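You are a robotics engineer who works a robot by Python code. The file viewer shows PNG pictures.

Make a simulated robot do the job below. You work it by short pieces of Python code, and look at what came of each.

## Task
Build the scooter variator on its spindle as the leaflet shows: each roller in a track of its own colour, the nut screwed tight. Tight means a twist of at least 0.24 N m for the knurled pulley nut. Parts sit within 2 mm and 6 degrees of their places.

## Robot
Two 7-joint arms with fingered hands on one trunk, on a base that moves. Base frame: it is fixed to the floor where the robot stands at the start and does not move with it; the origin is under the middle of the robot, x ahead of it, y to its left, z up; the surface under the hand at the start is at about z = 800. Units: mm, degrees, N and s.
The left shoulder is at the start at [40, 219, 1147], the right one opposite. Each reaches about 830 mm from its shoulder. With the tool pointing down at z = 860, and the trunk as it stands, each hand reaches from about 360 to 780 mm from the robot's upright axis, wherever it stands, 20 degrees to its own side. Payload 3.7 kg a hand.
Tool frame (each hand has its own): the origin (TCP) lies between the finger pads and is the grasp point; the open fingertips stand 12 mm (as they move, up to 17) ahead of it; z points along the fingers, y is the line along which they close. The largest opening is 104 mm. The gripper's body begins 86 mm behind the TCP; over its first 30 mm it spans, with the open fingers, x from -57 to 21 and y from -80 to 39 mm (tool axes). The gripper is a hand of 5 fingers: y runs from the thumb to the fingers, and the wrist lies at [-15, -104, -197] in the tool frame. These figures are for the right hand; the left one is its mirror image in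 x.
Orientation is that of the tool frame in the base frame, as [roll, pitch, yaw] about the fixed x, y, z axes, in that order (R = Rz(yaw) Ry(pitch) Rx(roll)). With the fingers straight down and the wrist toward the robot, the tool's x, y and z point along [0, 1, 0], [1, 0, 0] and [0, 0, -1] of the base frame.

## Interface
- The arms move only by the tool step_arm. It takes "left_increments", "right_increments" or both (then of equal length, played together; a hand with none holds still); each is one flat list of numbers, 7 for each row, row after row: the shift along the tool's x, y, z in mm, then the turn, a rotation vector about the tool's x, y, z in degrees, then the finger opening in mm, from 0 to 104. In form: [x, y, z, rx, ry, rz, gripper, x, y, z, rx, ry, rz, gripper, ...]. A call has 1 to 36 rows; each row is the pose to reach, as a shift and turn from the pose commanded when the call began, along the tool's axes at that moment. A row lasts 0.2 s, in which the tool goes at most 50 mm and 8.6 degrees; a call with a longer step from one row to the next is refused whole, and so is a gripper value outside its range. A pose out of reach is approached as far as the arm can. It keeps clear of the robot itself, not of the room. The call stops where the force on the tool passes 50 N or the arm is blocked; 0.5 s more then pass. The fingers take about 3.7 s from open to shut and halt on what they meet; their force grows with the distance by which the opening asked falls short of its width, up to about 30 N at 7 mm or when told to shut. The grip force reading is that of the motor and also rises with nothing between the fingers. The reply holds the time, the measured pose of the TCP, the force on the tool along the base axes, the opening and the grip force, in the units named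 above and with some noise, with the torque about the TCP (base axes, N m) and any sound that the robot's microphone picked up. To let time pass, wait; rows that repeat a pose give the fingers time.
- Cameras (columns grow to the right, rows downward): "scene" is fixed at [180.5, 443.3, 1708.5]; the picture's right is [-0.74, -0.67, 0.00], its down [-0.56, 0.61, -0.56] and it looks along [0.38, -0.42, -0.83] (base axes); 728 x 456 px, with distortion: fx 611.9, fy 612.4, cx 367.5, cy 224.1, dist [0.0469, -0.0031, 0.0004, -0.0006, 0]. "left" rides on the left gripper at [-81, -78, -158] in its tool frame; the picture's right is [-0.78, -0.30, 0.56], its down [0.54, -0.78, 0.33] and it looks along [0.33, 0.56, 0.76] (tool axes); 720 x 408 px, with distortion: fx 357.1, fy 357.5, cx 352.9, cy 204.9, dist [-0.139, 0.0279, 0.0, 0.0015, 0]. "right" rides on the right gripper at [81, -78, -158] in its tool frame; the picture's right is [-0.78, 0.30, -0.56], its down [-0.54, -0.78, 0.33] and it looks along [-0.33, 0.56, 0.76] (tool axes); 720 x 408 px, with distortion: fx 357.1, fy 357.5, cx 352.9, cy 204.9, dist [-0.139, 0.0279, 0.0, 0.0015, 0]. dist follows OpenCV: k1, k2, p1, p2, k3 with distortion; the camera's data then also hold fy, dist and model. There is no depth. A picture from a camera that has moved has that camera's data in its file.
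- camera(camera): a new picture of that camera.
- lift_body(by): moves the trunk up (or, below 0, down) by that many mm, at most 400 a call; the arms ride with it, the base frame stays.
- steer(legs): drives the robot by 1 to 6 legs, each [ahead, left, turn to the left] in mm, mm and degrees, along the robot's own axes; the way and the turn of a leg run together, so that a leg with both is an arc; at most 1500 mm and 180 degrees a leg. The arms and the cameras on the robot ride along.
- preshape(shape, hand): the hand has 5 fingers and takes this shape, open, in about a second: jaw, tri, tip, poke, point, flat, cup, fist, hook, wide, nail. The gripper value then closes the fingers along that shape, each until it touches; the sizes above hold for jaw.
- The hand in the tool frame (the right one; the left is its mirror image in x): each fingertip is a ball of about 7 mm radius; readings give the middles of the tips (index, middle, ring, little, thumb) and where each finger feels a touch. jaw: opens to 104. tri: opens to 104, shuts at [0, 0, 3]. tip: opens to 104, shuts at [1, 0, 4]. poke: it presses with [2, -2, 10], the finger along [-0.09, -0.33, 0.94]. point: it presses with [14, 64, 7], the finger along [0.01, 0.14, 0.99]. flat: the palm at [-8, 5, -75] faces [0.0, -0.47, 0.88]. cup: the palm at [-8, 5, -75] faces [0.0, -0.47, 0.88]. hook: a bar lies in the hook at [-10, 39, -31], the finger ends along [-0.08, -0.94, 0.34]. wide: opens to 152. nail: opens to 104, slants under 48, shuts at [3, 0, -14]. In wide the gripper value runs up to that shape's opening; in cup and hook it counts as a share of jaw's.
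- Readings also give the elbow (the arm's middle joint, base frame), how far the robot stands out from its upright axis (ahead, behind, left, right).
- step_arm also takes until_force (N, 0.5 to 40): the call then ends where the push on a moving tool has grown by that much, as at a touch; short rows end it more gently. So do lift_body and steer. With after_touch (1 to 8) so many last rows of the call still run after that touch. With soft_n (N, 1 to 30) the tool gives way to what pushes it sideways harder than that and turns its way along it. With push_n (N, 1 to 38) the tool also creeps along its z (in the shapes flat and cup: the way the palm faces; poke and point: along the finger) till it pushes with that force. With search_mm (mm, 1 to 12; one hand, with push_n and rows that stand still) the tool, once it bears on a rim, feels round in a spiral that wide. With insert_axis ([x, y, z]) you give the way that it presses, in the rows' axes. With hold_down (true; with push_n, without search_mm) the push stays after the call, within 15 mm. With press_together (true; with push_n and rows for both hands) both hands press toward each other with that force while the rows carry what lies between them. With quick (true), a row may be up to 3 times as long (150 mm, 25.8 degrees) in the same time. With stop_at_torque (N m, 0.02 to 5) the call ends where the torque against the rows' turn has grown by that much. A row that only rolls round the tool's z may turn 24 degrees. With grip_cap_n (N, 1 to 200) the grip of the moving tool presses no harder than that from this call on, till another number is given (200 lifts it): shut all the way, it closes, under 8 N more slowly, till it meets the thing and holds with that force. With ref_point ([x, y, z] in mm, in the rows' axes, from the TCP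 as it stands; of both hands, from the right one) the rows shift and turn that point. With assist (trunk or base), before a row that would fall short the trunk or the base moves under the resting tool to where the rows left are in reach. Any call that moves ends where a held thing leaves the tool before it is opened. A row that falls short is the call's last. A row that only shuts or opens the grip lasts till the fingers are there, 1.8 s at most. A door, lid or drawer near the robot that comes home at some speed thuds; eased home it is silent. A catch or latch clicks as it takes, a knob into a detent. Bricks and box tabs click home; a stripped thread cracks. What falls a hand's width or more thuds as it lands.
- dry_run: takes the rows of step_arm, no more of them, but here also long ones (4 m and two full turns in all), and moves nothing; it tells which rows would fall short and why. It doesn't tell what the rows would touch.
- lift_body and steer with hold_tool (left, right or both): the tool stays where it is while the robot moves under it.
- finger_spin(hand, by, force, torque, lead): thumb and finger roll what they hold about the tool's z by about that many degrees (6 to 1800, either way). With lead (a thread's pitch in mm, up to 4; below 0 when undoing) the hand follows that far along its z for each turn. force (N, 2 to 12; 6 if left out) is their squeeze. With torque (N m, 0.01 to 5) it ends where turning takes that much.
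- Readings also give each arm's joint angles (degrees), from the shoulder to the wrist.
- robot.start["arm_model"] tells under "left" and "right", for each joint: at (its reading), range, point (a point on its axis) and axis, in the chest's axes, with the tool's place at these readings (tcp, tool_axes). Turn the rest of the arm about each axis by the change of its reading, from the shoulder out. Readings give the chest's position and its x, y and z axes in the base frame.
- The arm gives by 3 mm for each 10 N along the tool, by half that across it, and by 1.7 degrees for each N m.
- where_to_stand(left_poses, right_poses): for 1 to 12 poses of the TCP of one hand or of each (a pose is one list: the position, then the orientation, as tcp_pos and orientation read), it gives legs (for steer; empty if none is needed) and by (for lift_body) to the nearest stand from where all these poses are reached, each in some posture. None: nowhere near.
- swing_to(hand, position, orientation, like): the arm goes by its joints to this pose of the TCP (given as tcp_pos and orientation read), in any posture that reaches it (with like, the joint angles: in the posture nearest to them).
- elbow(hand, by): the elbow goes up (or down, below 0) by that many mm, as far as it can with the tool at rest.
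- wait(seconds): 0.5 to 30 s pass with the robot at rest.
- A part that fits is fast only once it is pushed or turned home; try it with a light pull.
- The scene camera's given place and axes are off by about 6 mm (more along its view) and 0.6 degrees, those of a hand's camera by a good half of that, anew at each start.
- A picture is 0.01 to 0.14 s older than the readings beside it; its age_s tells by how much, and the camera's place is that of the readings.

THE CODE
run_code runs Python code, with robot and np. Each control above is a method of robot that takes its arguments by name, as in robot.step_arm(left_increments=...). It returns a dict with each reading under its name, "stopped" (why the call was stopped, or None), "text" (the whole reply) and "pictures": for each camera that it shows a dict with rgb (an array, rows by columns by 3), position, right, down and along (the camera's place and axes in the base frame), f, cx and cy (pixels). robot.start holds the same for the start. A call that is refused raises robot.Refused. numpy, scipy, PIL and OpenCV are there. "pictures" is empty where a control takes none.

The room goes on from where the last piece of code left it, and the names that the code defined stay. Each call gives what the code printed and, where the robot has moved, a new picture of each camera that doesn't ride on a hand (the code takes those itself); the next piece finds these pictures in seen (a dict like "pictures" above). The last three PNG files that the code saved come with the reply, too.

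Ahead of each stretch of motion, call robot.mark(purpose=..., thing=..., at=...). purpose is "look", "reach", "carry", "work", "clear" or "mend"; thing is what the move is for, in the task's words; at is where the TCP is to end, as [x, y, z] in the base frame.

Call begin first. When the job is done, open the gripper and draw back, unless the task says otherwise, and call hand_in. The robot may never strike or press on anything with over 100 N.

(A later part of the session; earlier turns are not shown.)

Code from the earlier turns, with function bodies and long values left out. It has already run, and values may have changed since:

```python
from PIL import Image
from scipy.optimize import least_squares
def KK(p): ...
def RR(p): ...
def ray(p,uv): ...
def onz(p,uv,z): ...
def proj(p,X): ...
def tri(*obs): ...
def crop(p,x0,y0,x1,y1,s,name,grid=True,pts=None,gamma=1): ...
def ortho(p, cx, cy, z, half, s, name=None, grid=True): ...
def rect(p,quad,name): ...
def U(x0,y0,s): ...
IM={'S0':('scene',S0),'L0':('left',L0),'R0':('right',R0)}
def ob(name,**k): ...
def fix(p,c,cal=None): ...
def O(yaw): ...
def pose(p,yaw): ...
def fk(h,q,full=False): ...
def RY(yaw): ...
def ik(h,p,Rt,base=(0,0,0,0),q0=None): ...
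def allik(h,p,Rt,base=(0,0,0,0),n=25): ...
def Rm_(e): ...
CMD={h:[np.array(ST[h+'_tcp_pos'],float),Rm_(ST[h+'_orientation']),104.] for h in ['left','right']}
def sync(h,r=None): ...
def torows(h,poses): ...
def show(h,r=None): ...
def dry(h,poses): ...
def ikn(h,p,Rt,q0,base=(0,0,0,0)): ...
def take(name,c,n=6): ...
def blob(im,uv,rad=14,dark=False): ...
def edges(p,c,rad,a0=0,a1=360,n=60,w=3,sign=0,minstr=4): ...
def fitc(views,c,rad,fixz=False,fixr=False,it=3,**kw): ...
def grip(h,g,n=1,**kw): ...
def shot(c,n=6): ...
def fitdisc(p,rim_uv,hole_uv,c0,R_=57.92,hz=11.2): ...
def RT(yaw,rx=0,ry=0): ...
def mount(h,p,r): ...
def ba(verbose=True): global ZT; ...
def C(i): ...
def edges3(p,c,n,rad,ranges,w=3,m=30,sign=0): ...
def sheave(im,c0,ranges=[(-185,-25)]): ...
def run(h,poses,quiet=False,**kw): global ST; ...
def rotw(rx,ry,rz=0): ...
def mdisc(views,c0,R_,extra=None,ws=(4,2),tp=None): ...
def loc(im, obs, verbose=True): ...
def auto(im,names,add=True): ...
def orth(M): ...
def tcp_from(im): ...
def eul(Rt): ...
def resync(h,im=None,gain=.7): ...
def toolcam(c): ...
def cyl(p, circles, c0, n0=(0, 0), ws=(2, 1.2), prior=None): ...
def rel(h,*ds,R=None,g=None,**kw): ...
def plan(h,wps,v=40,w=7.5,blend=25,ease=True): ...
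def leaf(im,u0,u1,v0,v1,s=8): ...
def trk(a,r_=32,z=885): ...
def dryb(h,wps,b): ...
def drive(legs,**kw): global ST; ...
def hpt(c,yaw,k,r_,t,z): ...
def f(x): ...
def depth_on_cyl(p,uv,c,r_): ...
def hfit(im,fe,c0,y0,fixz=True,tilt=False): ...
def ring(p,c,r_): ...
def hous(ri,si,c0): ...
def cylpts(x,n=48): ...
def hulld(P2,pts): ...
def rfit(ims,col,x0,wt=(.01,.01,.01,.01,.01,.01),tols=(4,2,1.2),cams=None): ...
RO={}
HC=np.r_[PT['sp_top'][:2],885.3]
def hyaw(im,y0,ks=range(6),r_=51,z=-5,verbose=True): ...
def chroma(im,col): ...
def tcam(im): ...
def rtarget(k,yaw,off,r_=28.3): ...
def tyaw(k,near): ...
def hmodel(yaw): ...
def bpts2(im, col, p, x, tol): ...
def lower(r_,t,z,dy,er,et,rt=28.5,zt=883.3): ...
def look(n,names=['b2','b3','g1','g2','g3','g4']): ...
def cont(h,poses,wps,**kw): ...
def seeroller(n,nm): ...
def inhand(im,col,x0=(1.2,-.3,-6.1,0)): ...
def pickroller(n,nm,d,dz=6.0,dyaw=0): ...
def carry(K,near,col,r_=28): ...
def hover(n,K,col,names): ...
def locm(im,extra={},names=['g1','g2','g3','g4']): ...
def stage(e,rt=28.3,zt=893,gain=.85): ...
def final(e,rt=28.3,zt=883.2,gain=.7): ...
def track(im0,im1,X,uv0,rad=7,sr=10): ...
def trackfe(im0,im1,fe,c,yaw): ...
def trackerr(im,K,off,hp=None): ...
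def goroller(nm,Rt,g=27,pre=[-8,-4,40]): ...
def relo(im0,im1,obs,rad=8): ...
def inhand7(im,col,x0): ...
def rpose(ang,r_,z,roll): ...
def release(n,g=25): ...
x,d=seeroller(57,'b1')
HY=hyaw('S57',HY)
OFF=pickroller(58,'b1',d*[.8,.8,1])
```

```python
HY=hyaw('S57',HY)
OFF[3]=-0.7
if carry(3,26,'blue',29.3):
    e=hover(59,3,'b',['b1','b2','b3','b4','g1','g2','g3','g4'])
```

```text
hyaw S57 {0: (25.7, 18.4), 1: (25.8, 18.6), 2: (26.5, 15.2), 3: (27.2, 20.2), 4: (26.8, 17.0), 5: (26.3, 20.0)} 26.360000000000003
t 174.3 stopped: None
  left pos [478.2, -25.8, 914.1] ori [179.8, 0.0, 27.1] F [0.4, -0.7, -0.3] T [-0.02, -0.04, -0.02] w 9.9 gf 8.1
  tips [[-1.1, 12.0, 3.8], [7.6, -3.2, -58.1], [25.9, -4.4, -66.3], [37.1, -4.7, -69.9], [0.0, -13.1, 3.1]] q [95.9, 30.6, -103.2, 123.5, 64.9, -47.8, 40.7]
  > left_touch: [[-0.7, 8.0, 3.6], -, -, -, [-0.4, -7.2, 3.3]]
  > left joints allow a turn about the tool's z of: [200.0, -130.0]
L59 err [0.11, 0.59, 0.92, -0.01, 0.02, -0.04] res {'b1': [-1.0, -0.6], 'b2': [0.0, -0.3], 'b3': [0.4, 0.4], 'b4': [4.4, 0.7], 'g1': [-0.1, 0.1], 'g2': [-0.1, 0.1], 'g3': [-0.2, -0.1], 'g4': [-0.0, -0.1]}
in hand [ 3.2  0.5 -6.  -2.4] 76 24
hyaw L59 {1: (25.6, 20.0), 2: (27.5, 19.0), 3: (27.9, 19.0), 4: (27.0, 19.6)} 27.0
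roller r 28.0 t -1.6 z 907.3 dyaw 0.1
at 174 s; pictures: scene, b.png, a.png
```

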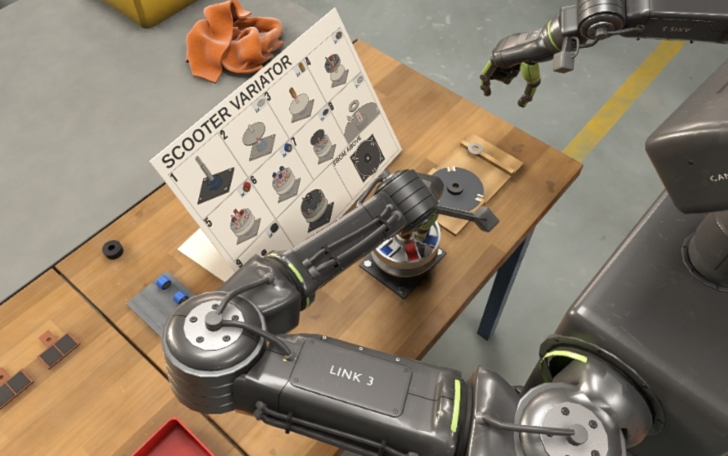

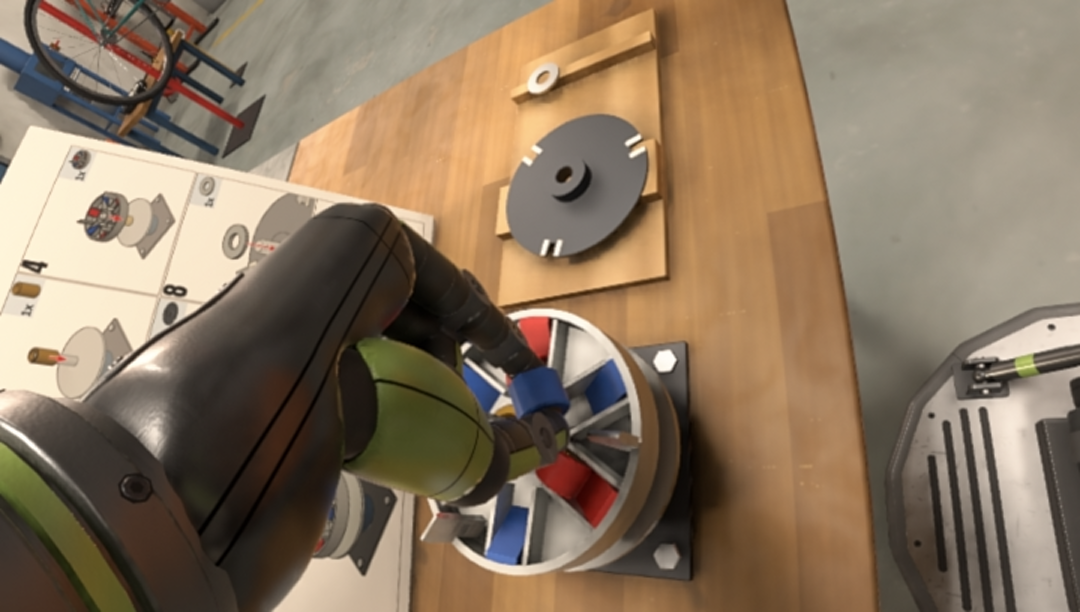

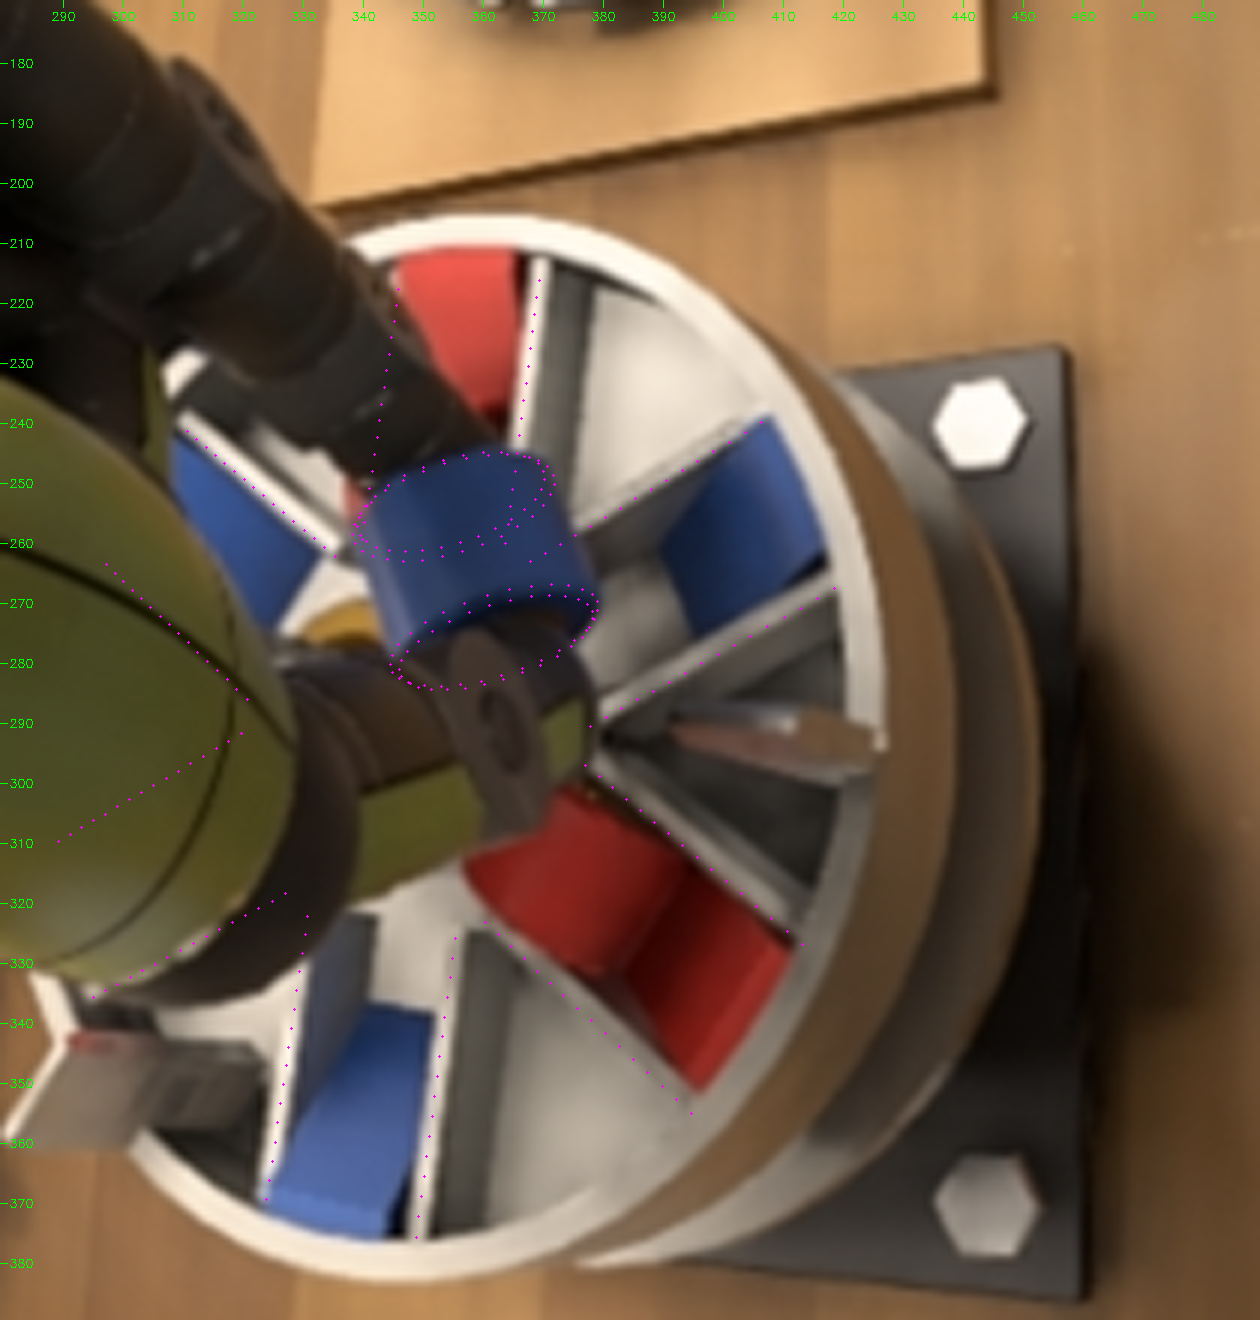

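```python
stage(e,29.3)
e=hover(60,3,'b',['b2','b3','g1','g2','g3','g4'])
```

```text
t 175.7 stopped: None
  left pos [478.0, -28.4, 897.8] ori [179.8, 0.0, 27.1] F [0.2, -0.2, 0.4] T [-0.02, 0.02, -0.03] w 9.9 gf 8.0
  tips [[-1.1, 12.0, 3.8], [7.6, -3.2, -58.1], [25.9, -4.4, -66.3], [37.1, -4.7, -69.9], [0.0, -13.1, 3.1]] q [93.6, 29.9, -104.0, 122.8, 61.7, -47.4, 41.7]
  > left_touch: [[-0.9, 8.1, 4.0], -, -, -, [0.1, -7.1, 3.0]]
  > left joints allow a turn about the tool's z of: [200.0, -130.0]
L60 err [-0.22, 0.54, -0.41, 0.01, 0.04, 0.0] res {'b2': [-0.1, -0.1], 'b3': [0.3, 0.2], 'g1': [-0.1, -0.1], 'g2': [-0.1, 0.2], 'g3': [0.0, -0.0], 'g4': [-0.1, -0.1]}
in hand [ 3.3  0.5 -6.  -2.9] 75 23
hyaw L60 {1: (25.5, 20.6), 2: (27.1, 19.0), 3: (27.7, 19.0), 4: (23.6, 12.8)} 26.766666666666666
roller r 29.2 t 0.0 z 892.0 dyaw 0.1
at 176 s; pictures: scene, b.png, a.png
```

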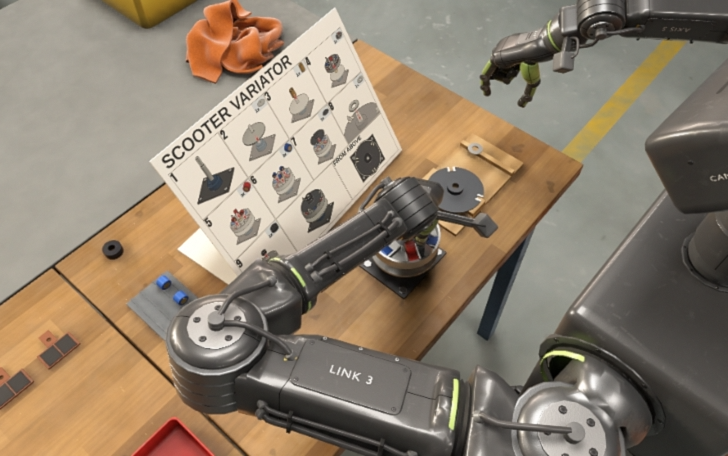

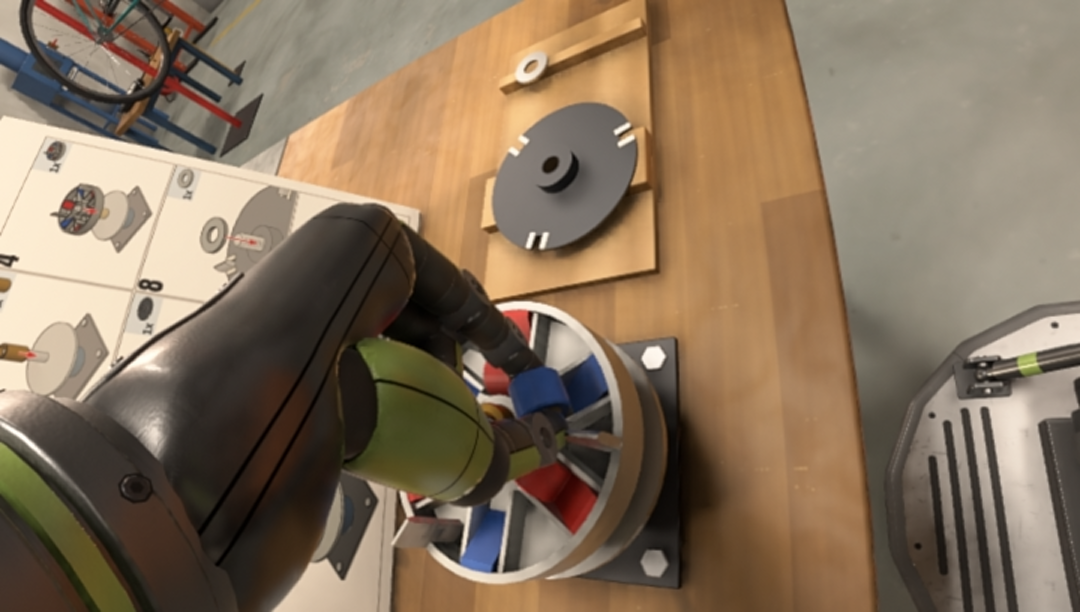

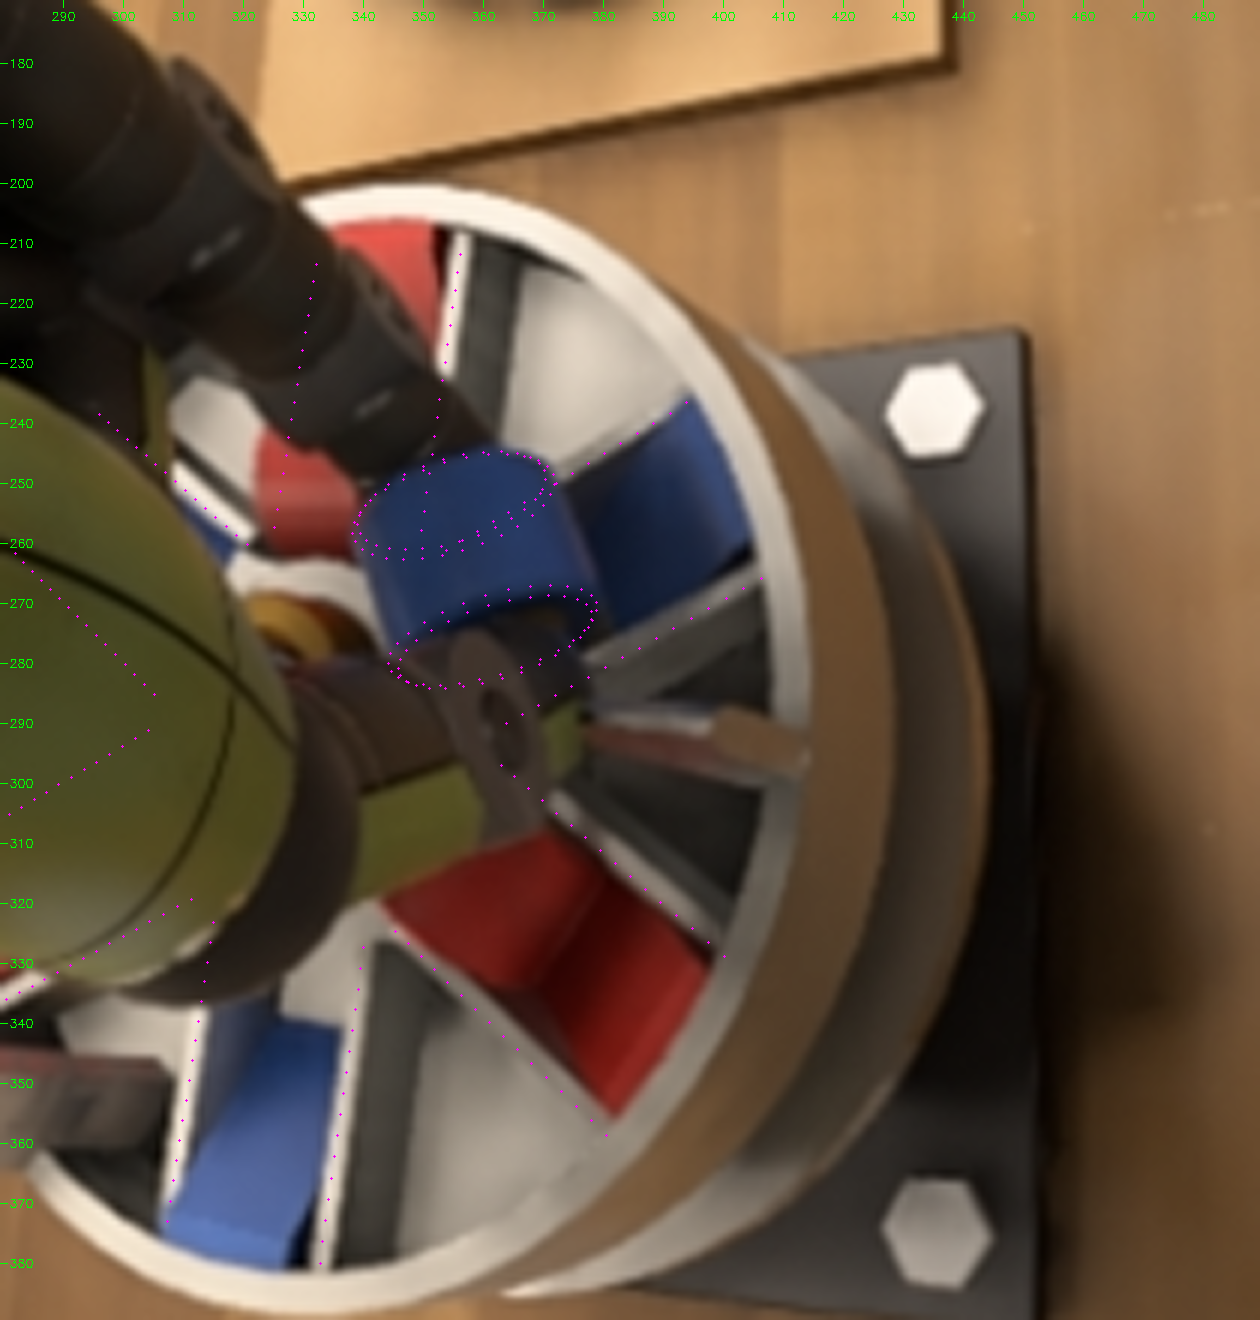

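```python
final(e,29.3,883.8)
im=look(61,['b2','b3','g1','g2','g3','g4']);x,pp=inhand(im,'b');x[3]=OFF[3];hyaw(im,HY);e=trackerr(im,3,x)
crop(IM[im][1],280,190,450,350,7,'a.png',gamma=.7)
```

```text
t 176.7 stopped: None
  left pos [477.5, -28.2, 891.3] ori [179.8, 0.0, 27.1] F [-0.3, 0.3, 1.8] T [-0.02, 0.03, -0.03] w 9.9 gf 8.3
  tips [[-1.1, 12.0, 3.8], [7.6, -3.2, -58.1], [25.9, -4.4, -66.3], [37.1, -4.7, -69.9], [0.0, -13.1, 3.1]] q [92.7, 29.9, -104.3, 122.6, 60.5, -47.2, 41.9]
  > left_touch: [[0.3, 7.7, 4.7], -, -, -, [0.2, -7.4, 3.0]]
  > left joints allow a turn about the tool's z of: [200.0, -130.0]
L61 err [-1.26, 1.88, -0.54, 0.0, 0.08, -0.13] res {'b2': [-0.1, -0.2], 'b3': [0.0, 0.5], 'g1': [-0.3, 0.7], 'g2': [-0.3, 0.4], 'g3': [-0.0, -5.5], 'g4': [4.0, -1.0]}
in hand [ 3.4  0.5 -6.  -2.2] 71 23
hyaw L61 {0: (32.6, 4.0), 1: (25.2, 20.4), 2: (27.3, 19.0), 3: (28.0, 18.8), 4: (23.5, 13.0)} 26.833333333333332
roller r 29.5 t -0.3 z 886.5 dyaw 0.0
at 177 s; pictures: scene, a.png
```

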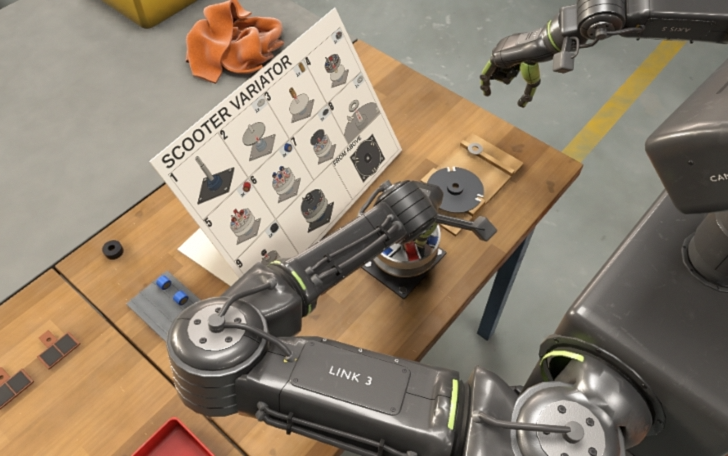

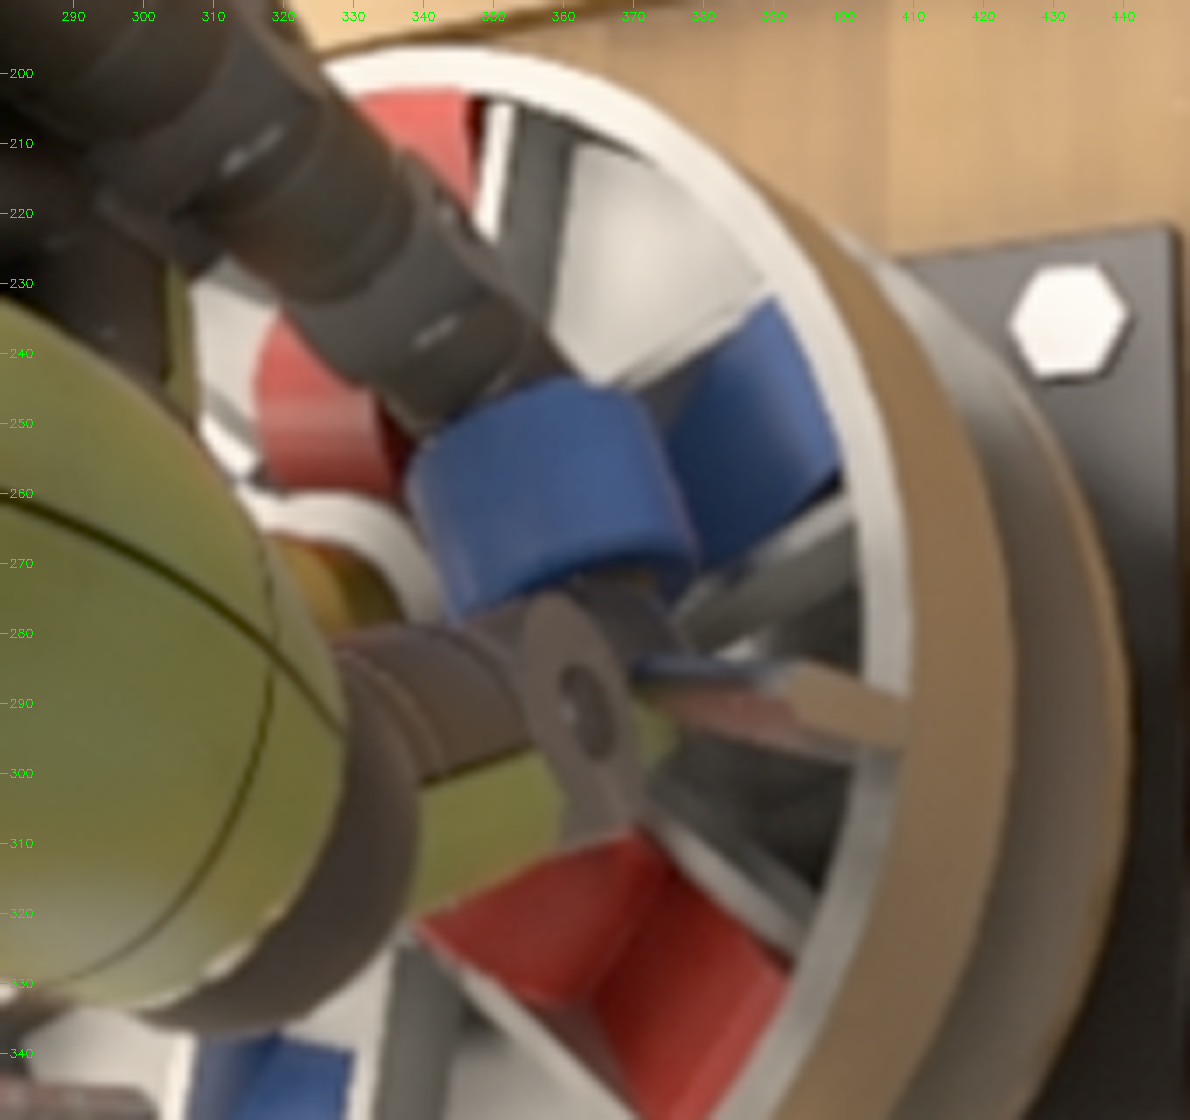

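```python
release(62,23)
```

```text
t 178.0 stopped: None
  left pos [477.0, -28.4, 889.9] ori [179.8, 0.0, 27.1] F [-0.5, 0.2, -0.2] T [0.05, 0.0, -0.03] w 24.3 gf 0.1
  tips [[0.1, 19.0, 3.7], [8.3, -3.6, -49.4], [25.0, -6.1, -58.2], [36.8, -8.0, -64.1], [0.1, -19.8, 2.4]] q [92.6, 29.9, -104.4, 122.6, 60.3, -47.2, 41.9]
  > left_mean force: [0.02, -0.1, 0.85]
  > right_mean force: [-0.06, 0.17, -0.01]
  > left joints allow a turn about the tool's z of: [200.0, -130.0]
at 178 s; pictures: scene, a.png
```

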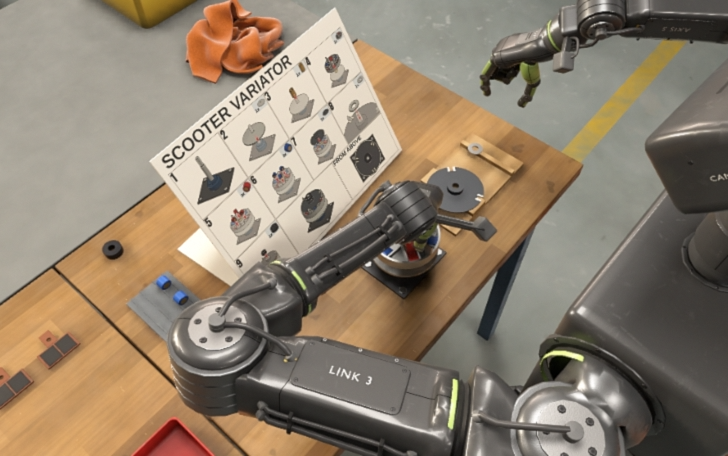

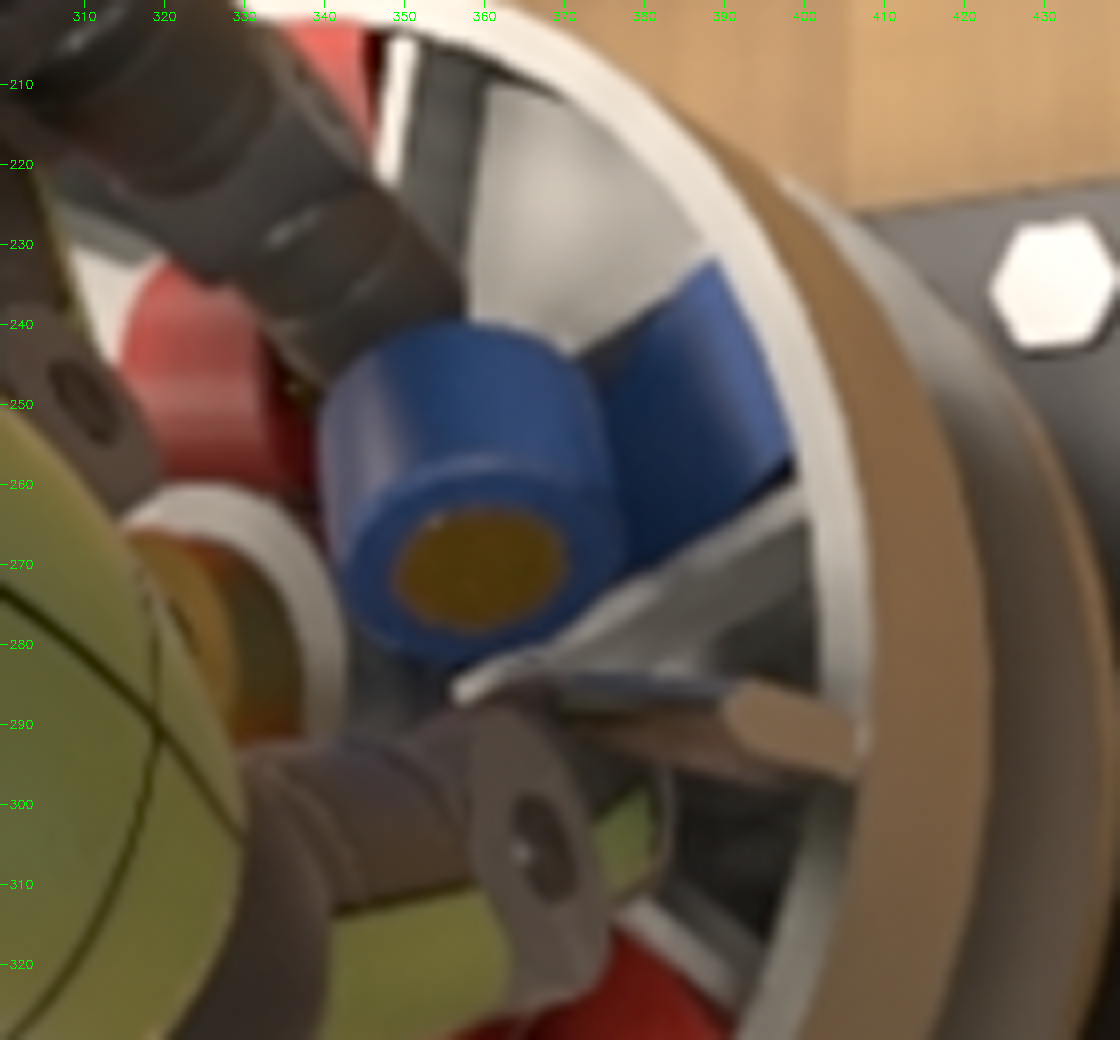

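```python
take('S62','scene');take('R62','right')
locm('L62',names=['b2','b3','g1','g2'])
crop(IM['S62'][1],365,195,450,280,12,'b.png',gamma=.8)
crop(IM['R62'][1],0,0,720,408,1.5,'c.png')
crop(IM['L62'][1],320,220,410,300,12,'a.png',gamma=.65,pts=proj(C('L62'),hmodel(HY)))
```

```text
L62 err [0.11, 1.62, -0.27, 0.11, -0.01, -0.04] res {'b2': [-0.1, -0.0], 'b3': [0.3, 0.2], 'g1': [-0.0, -0.1], 'g2': [-0.1, 0.1]}
at 178 s; pictures: b.png, c.png, a.png
```

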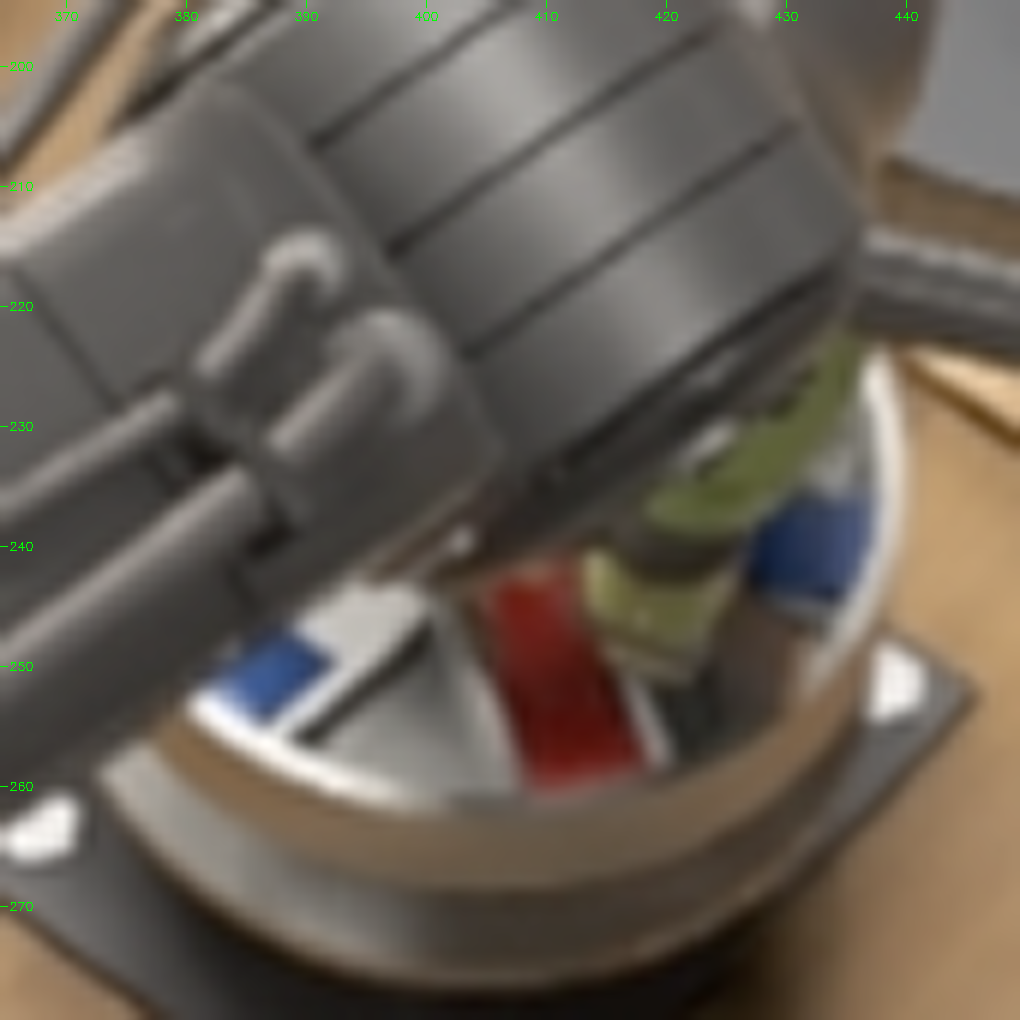

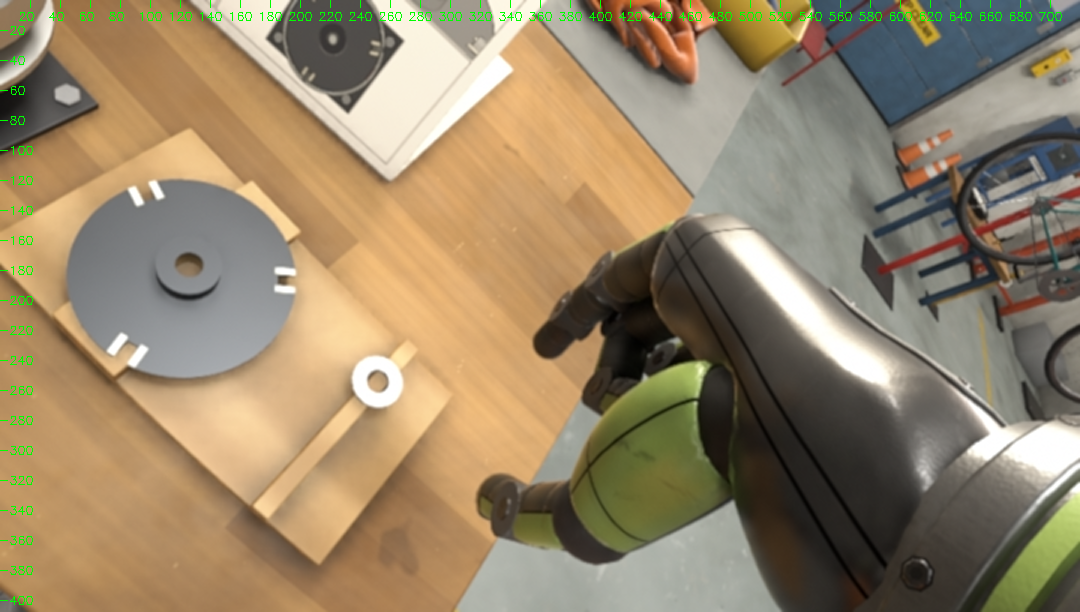

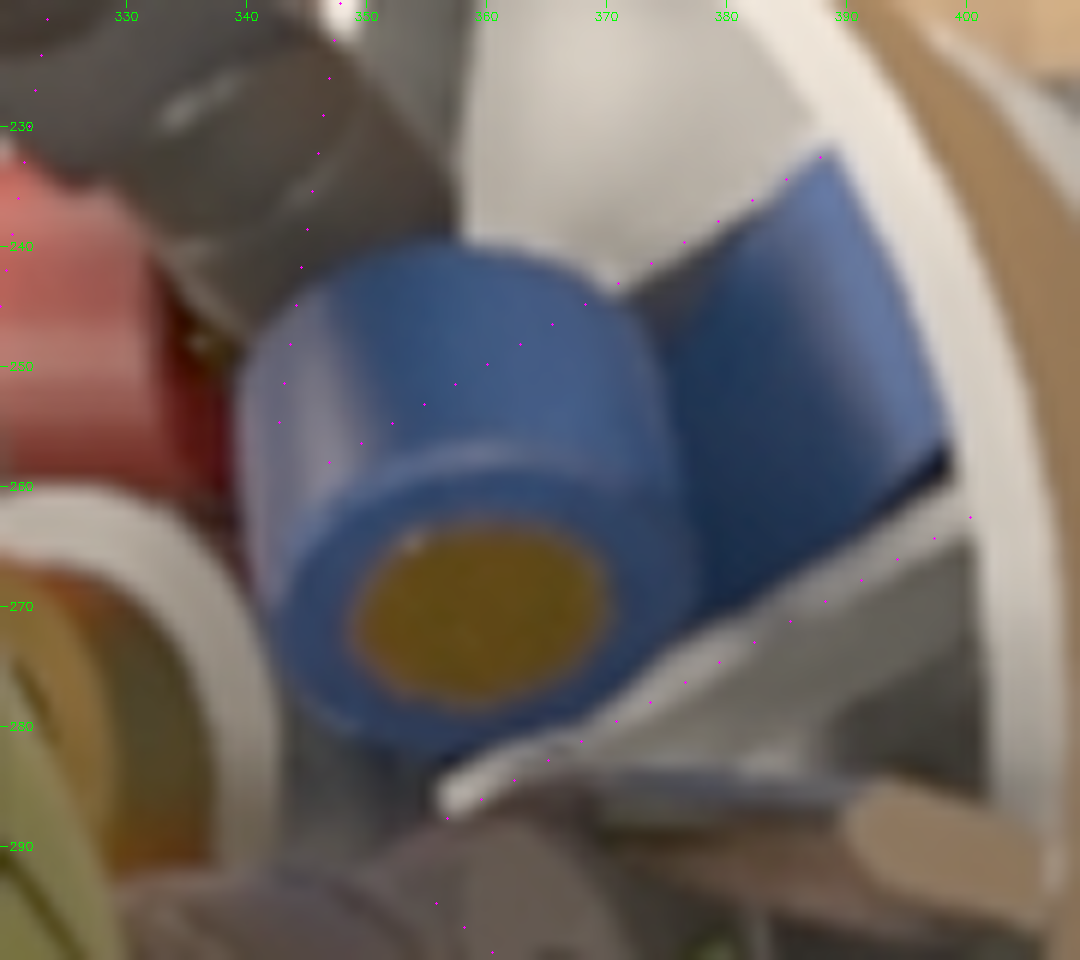

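```python
def px(x0,y0,s,L): return np.array([[x0+X/s-.5,y0+Y/s-.5] for X,Y in L])
def facering(x,r_,sg,n=40):
    c=x[:3];a=np.radians(x[3]);pitch=np.radians(x[6])
    ax=np.array([np.cos(a)*np.cos(pitch),np.sin(a)*np.cos(pitch),np.sin(pitch)]);e1=np.array([-np.sin(a),np.cos(a),0]);e2=np.cross(ax,e1)
    t=np.linspace(0,2*np.pi,n,endpoint=False);return c+sg*7.5*ax+r_*(np.outer(np.cos(t),e1)+np.outer(np.sin(t),e2))
def fitrol(im,S,B,K,z=None):
    p=C(im)
    def X(v): return np.r_[v[:4],10,15,v[4]]
    def f(v): return np.r_[hulld(proj(p,cylpts(X(v))),S),hulld(proj(p,facering(X(v),v[5],-1)),B),[] if z is None else [(v[2]-z)*5]]
    so=least_squares(f,np.r_[hpt(HC,HY,K,29,0,-2),eul(CMD['left'][1])[2]-90,-15,6]);v=so.x
    a=np.radians(HY+60*K);er=np.array([np.cos(a),np.sin(a),0]);et=np.array([-er[1],er[0],0]);pt,Rt=tcp_from(im)
    print(np.round(v,1),'rms',so.fun.std().round(2),'r %.1f t %.1f'%((v[:3]-HC)@er,(v[:3]-HC)@et),'tool',Rt.T@(v[:3]-pt),'tcp r t z',((pt-HC)@er).round(1),((pt-HC)@et).round(1),pt[2].round(1));return X(v)
S_=px(320,220,12,[(240,390),(270,325),(330,275),(400,245),(460,243),(540,258),(620,300),(660,360),(686,500),(700,590),(270,640),(250,520),(300,700),(360,740),(430,757)])
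B_=px(320,220,12,[(345,635),(370,575),(420,535),(490,517),(560,530),(605,580),(605,620),(560,675),(480,708),(400,700),(360,675)])
for z in (880,882,884,886,None): xr=fitrol('L62',S_,B_,3,z)
crop(IM['L62'][1],320,220,410,300,12,'a.png',gamma=.65,pts=proj(C('L62'),cylpts(xr)));print(HY+180+90-360)
```

```text
[482.3 -32.5 880.1 -61.7 -20.7   6.4] rms 0.5 r 27.4 t 4.2 tool [ 2.1  7.7 10.3] tcp r t z 29.6 -3.5 890.4
[481.  -32.  882.  -61.6 -21.2   6.3] rms 0.42 r 28.4 t 3.1 tool [1.1 6.6 8.3] tcp r t z 29.6 -3.5 890.4
[479.6 -31.5 884.  -61.4 -21.7   6.2] rms 0.35 r 29.4 t 2.1 tool [0.1 5.6 6.3] tcp r t z 29.6 -3.5 890.4
[478.2 -31.  886.  -61.1 -22.3   6.1] rms 0.32 r 30.4 t 1.0 tool [-0.9  4.5  4.4] tcp r t z 29.6 -3.5 890.4
[478.  -30.9 886.4 -61.1 -22.5   6. ] rms 0.33 r 30.6 t 0.8 tool [-1.1  4.3  4. ] tcp r t z 29.6 -3.5 890.4
-63.639999999999986
at 178 s; pictures: a.png
```

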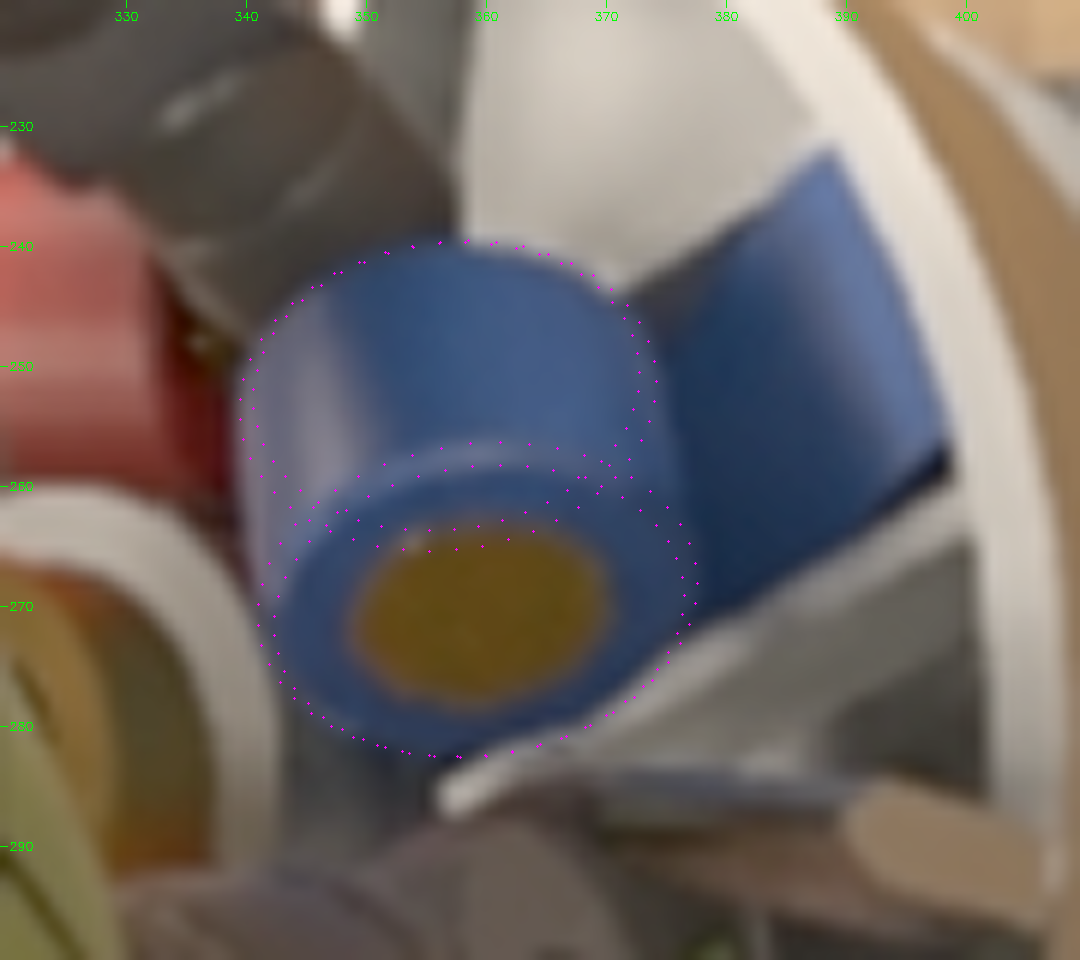

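```python
p=CMD['left'][0].copy();Rt=CMD['left'][1]
robot.mark(purpose='mend',thing='blue roller',at=[float(p[0]),float(p[1]),893])
run('left',[(p+[0,0,z],Rt,0) for z in (.6,2.2,3.8,3.8,3.8)],grip_cap_n=8)
im='L63';take(im,'left');locm(im,names=['b2','b3','g1','g2'])
crop(IM[im][1],320,220,410,300,12,'a.png',gamma=.65,pts=proj(C(im),hmodel(HY)));print(tcp_from(im)[0],CMD['left'][0])
```

```text
t 180.0 stopped: None
  left pos [477.4, -27.7, 894.8] ori [179.8, 0.0, 27.1] F [-0.2, -0.4, 1.1] T [0.0, 0.03, 0.0] w 11.2 gf 8.4
  tips [[-0.6, 13.0, 4.0], [8.2, -3.0, -57.8], [24.7, -6.1, -64.7], [37.6, -6.0, -69.6], [-0.2, -12.5, 2.9]] q [92.9, 30.0, -104.1, 122.8, 60.9, -47.3, 41.8]
  > left_mean force: [-0.25, -0.04, -0.51]
  > left_touch: [[-1.1, 6.9, 2.8], -, -, -, [0.8, -7.5, 4.3]]
  > right_mean force: [0.0, 0.27, -0.17]
  > left joints allow a turn about the tool's z of: [200.0, -130.0]
L63 err [-0.67, 0.78, -0.53, 0.05, 0.07, -0.01] res {'b2': [-0.1, -0.0], 'b3': [0.3, 0.2], 'g1': [-0.2, -0.0], 'g2': [-0.2, -0.0]}
[476.7 -26.6 893.5] [476.2 -28.6 894.3]
at 180 s; pictures: scene, a.png
```

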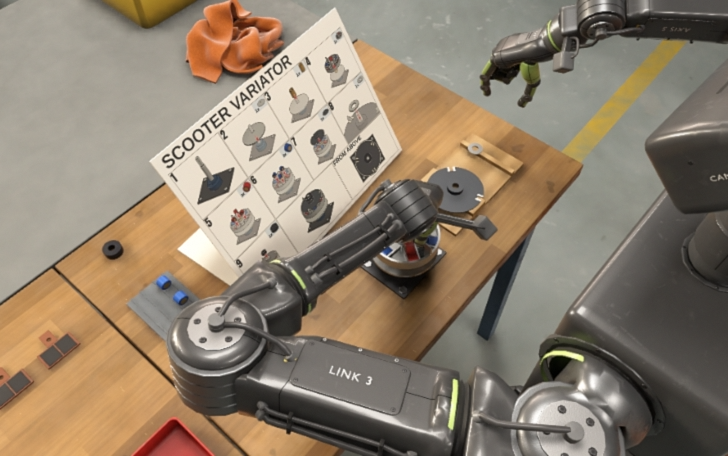

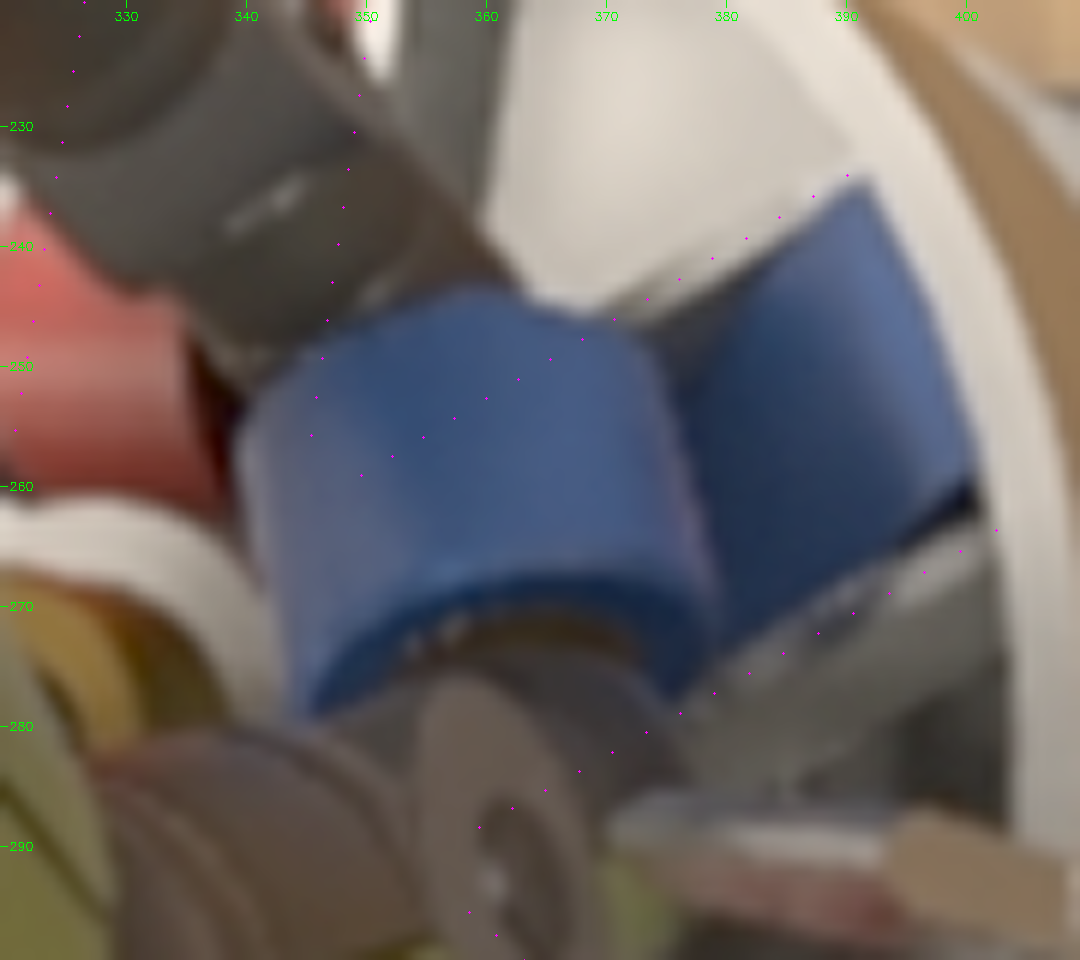

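```python
S_=px(320,220,12,[(238,450),(262,392),(300,352),(370,316),(460,290),(560,306),(620,324),(655,375),(690,480),(716,600),(708,650),(685,692),(250,530),(275,640),(297,712)])
F_=px(320,220,12,[(318,690),(360,642),(420,604),(490,580),(560,571),(630,578),(690,605)])
def fitrol2(im,S,F,K,zt):
    p=C(im);pt,Rt=tcp_from(im)
    def X(v): return np.r_[v[:4],10,15,v[4]]
    def f(v): return np.r_[hulld(proj(p,cylpts(X(v))),S),hulld(proj(p,facering(X(v),9.3,-1)),F),(v[2]-pt[2]+zt)*5]
    so=least_squares(f,np.r_[pt+Rt@[0,2,zt],eul(CMD['left'][1])[2]-90,-5]);v=so.x
    a=np.radians(HY+60*K);er=np.array([np.cos(a),np.sin(a),0]);et=np.array([-er[1],er[0],0])
    print(np.round(v,1),'rms',so.fun.std().round(2),'r %.1f t %.1f'%((v[:3]-HC)@er,(v[:3]-HC)@et),'tool',Rt.T@(v[:3]-pt),'tcp r t z',((pt-HC)@er).round(1),((pt-HC)@et).round(1),pt[2].round(1));return X(v)
for zt in (3,4,5,6,7,8): xr=fitrol2('L63',S_,F_,3,zt)
def rt_(im,uv,z,K):
    a=np.radians(HY+60*K);er=np.array([np.cos(a),np.sin(a),0]);et=np.array([-er[1],er[0],0]);q=onz(C(im),uv,z)-HC;return round(float(q@er),1),round(float(q@et),1)
a=[crop(IM[i][1],330,225,410,300,8,None,gamma=.6) for i in ('L60','L61','L62','L63')]
Image.fromarray(np.vstack([np.hstack(a[:2]),np.hstack(a[2:])])).save('a.png')
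```

```text
[476.2 -28.7 890.5 -65.2  -7.3] rms 0.29 r 31.2 t -2.0 tool [-1.4  1.6  3. ] tcp r t z 29.8 -3.6 893.5
[476.8 -29.  889.5 -65.3  -7.2] rms 0.28 r 30.7 t -1.4 tool [-1.   2.2  4. ] tcp r t z 29.8 -3.6 893.5
[477.5 -29.3 888.5 -65.5  -7. ] rms 0.28 r 30.3 t -0.9 tool [-0.5  2.7  5. ] tcp r t z 29.8 -3.6 893.5
[478.2 -29.5 887.5 -65.8  -6.8] rms 0.29 r 29.8 t -0.3 tool [-0.   3.3  6. ] tcp r t z 29.8 -3.6 893.5
[478.8 -29.8 886.5 -65.9  -6.7] rms 0.32 r 29.3 t 0.2 tool [0.4 3.8 7. ] tcp r t z 29.8 -3.6 893.5
[479.5 -30.1 885.5 -66.   -6.6] rms 0.35 r 28.8 t 0.7 tool [0.9 4.4 8. ] tcp r t z 29.8 -3.6 893.5
at 180 s; pictures: a.png
```

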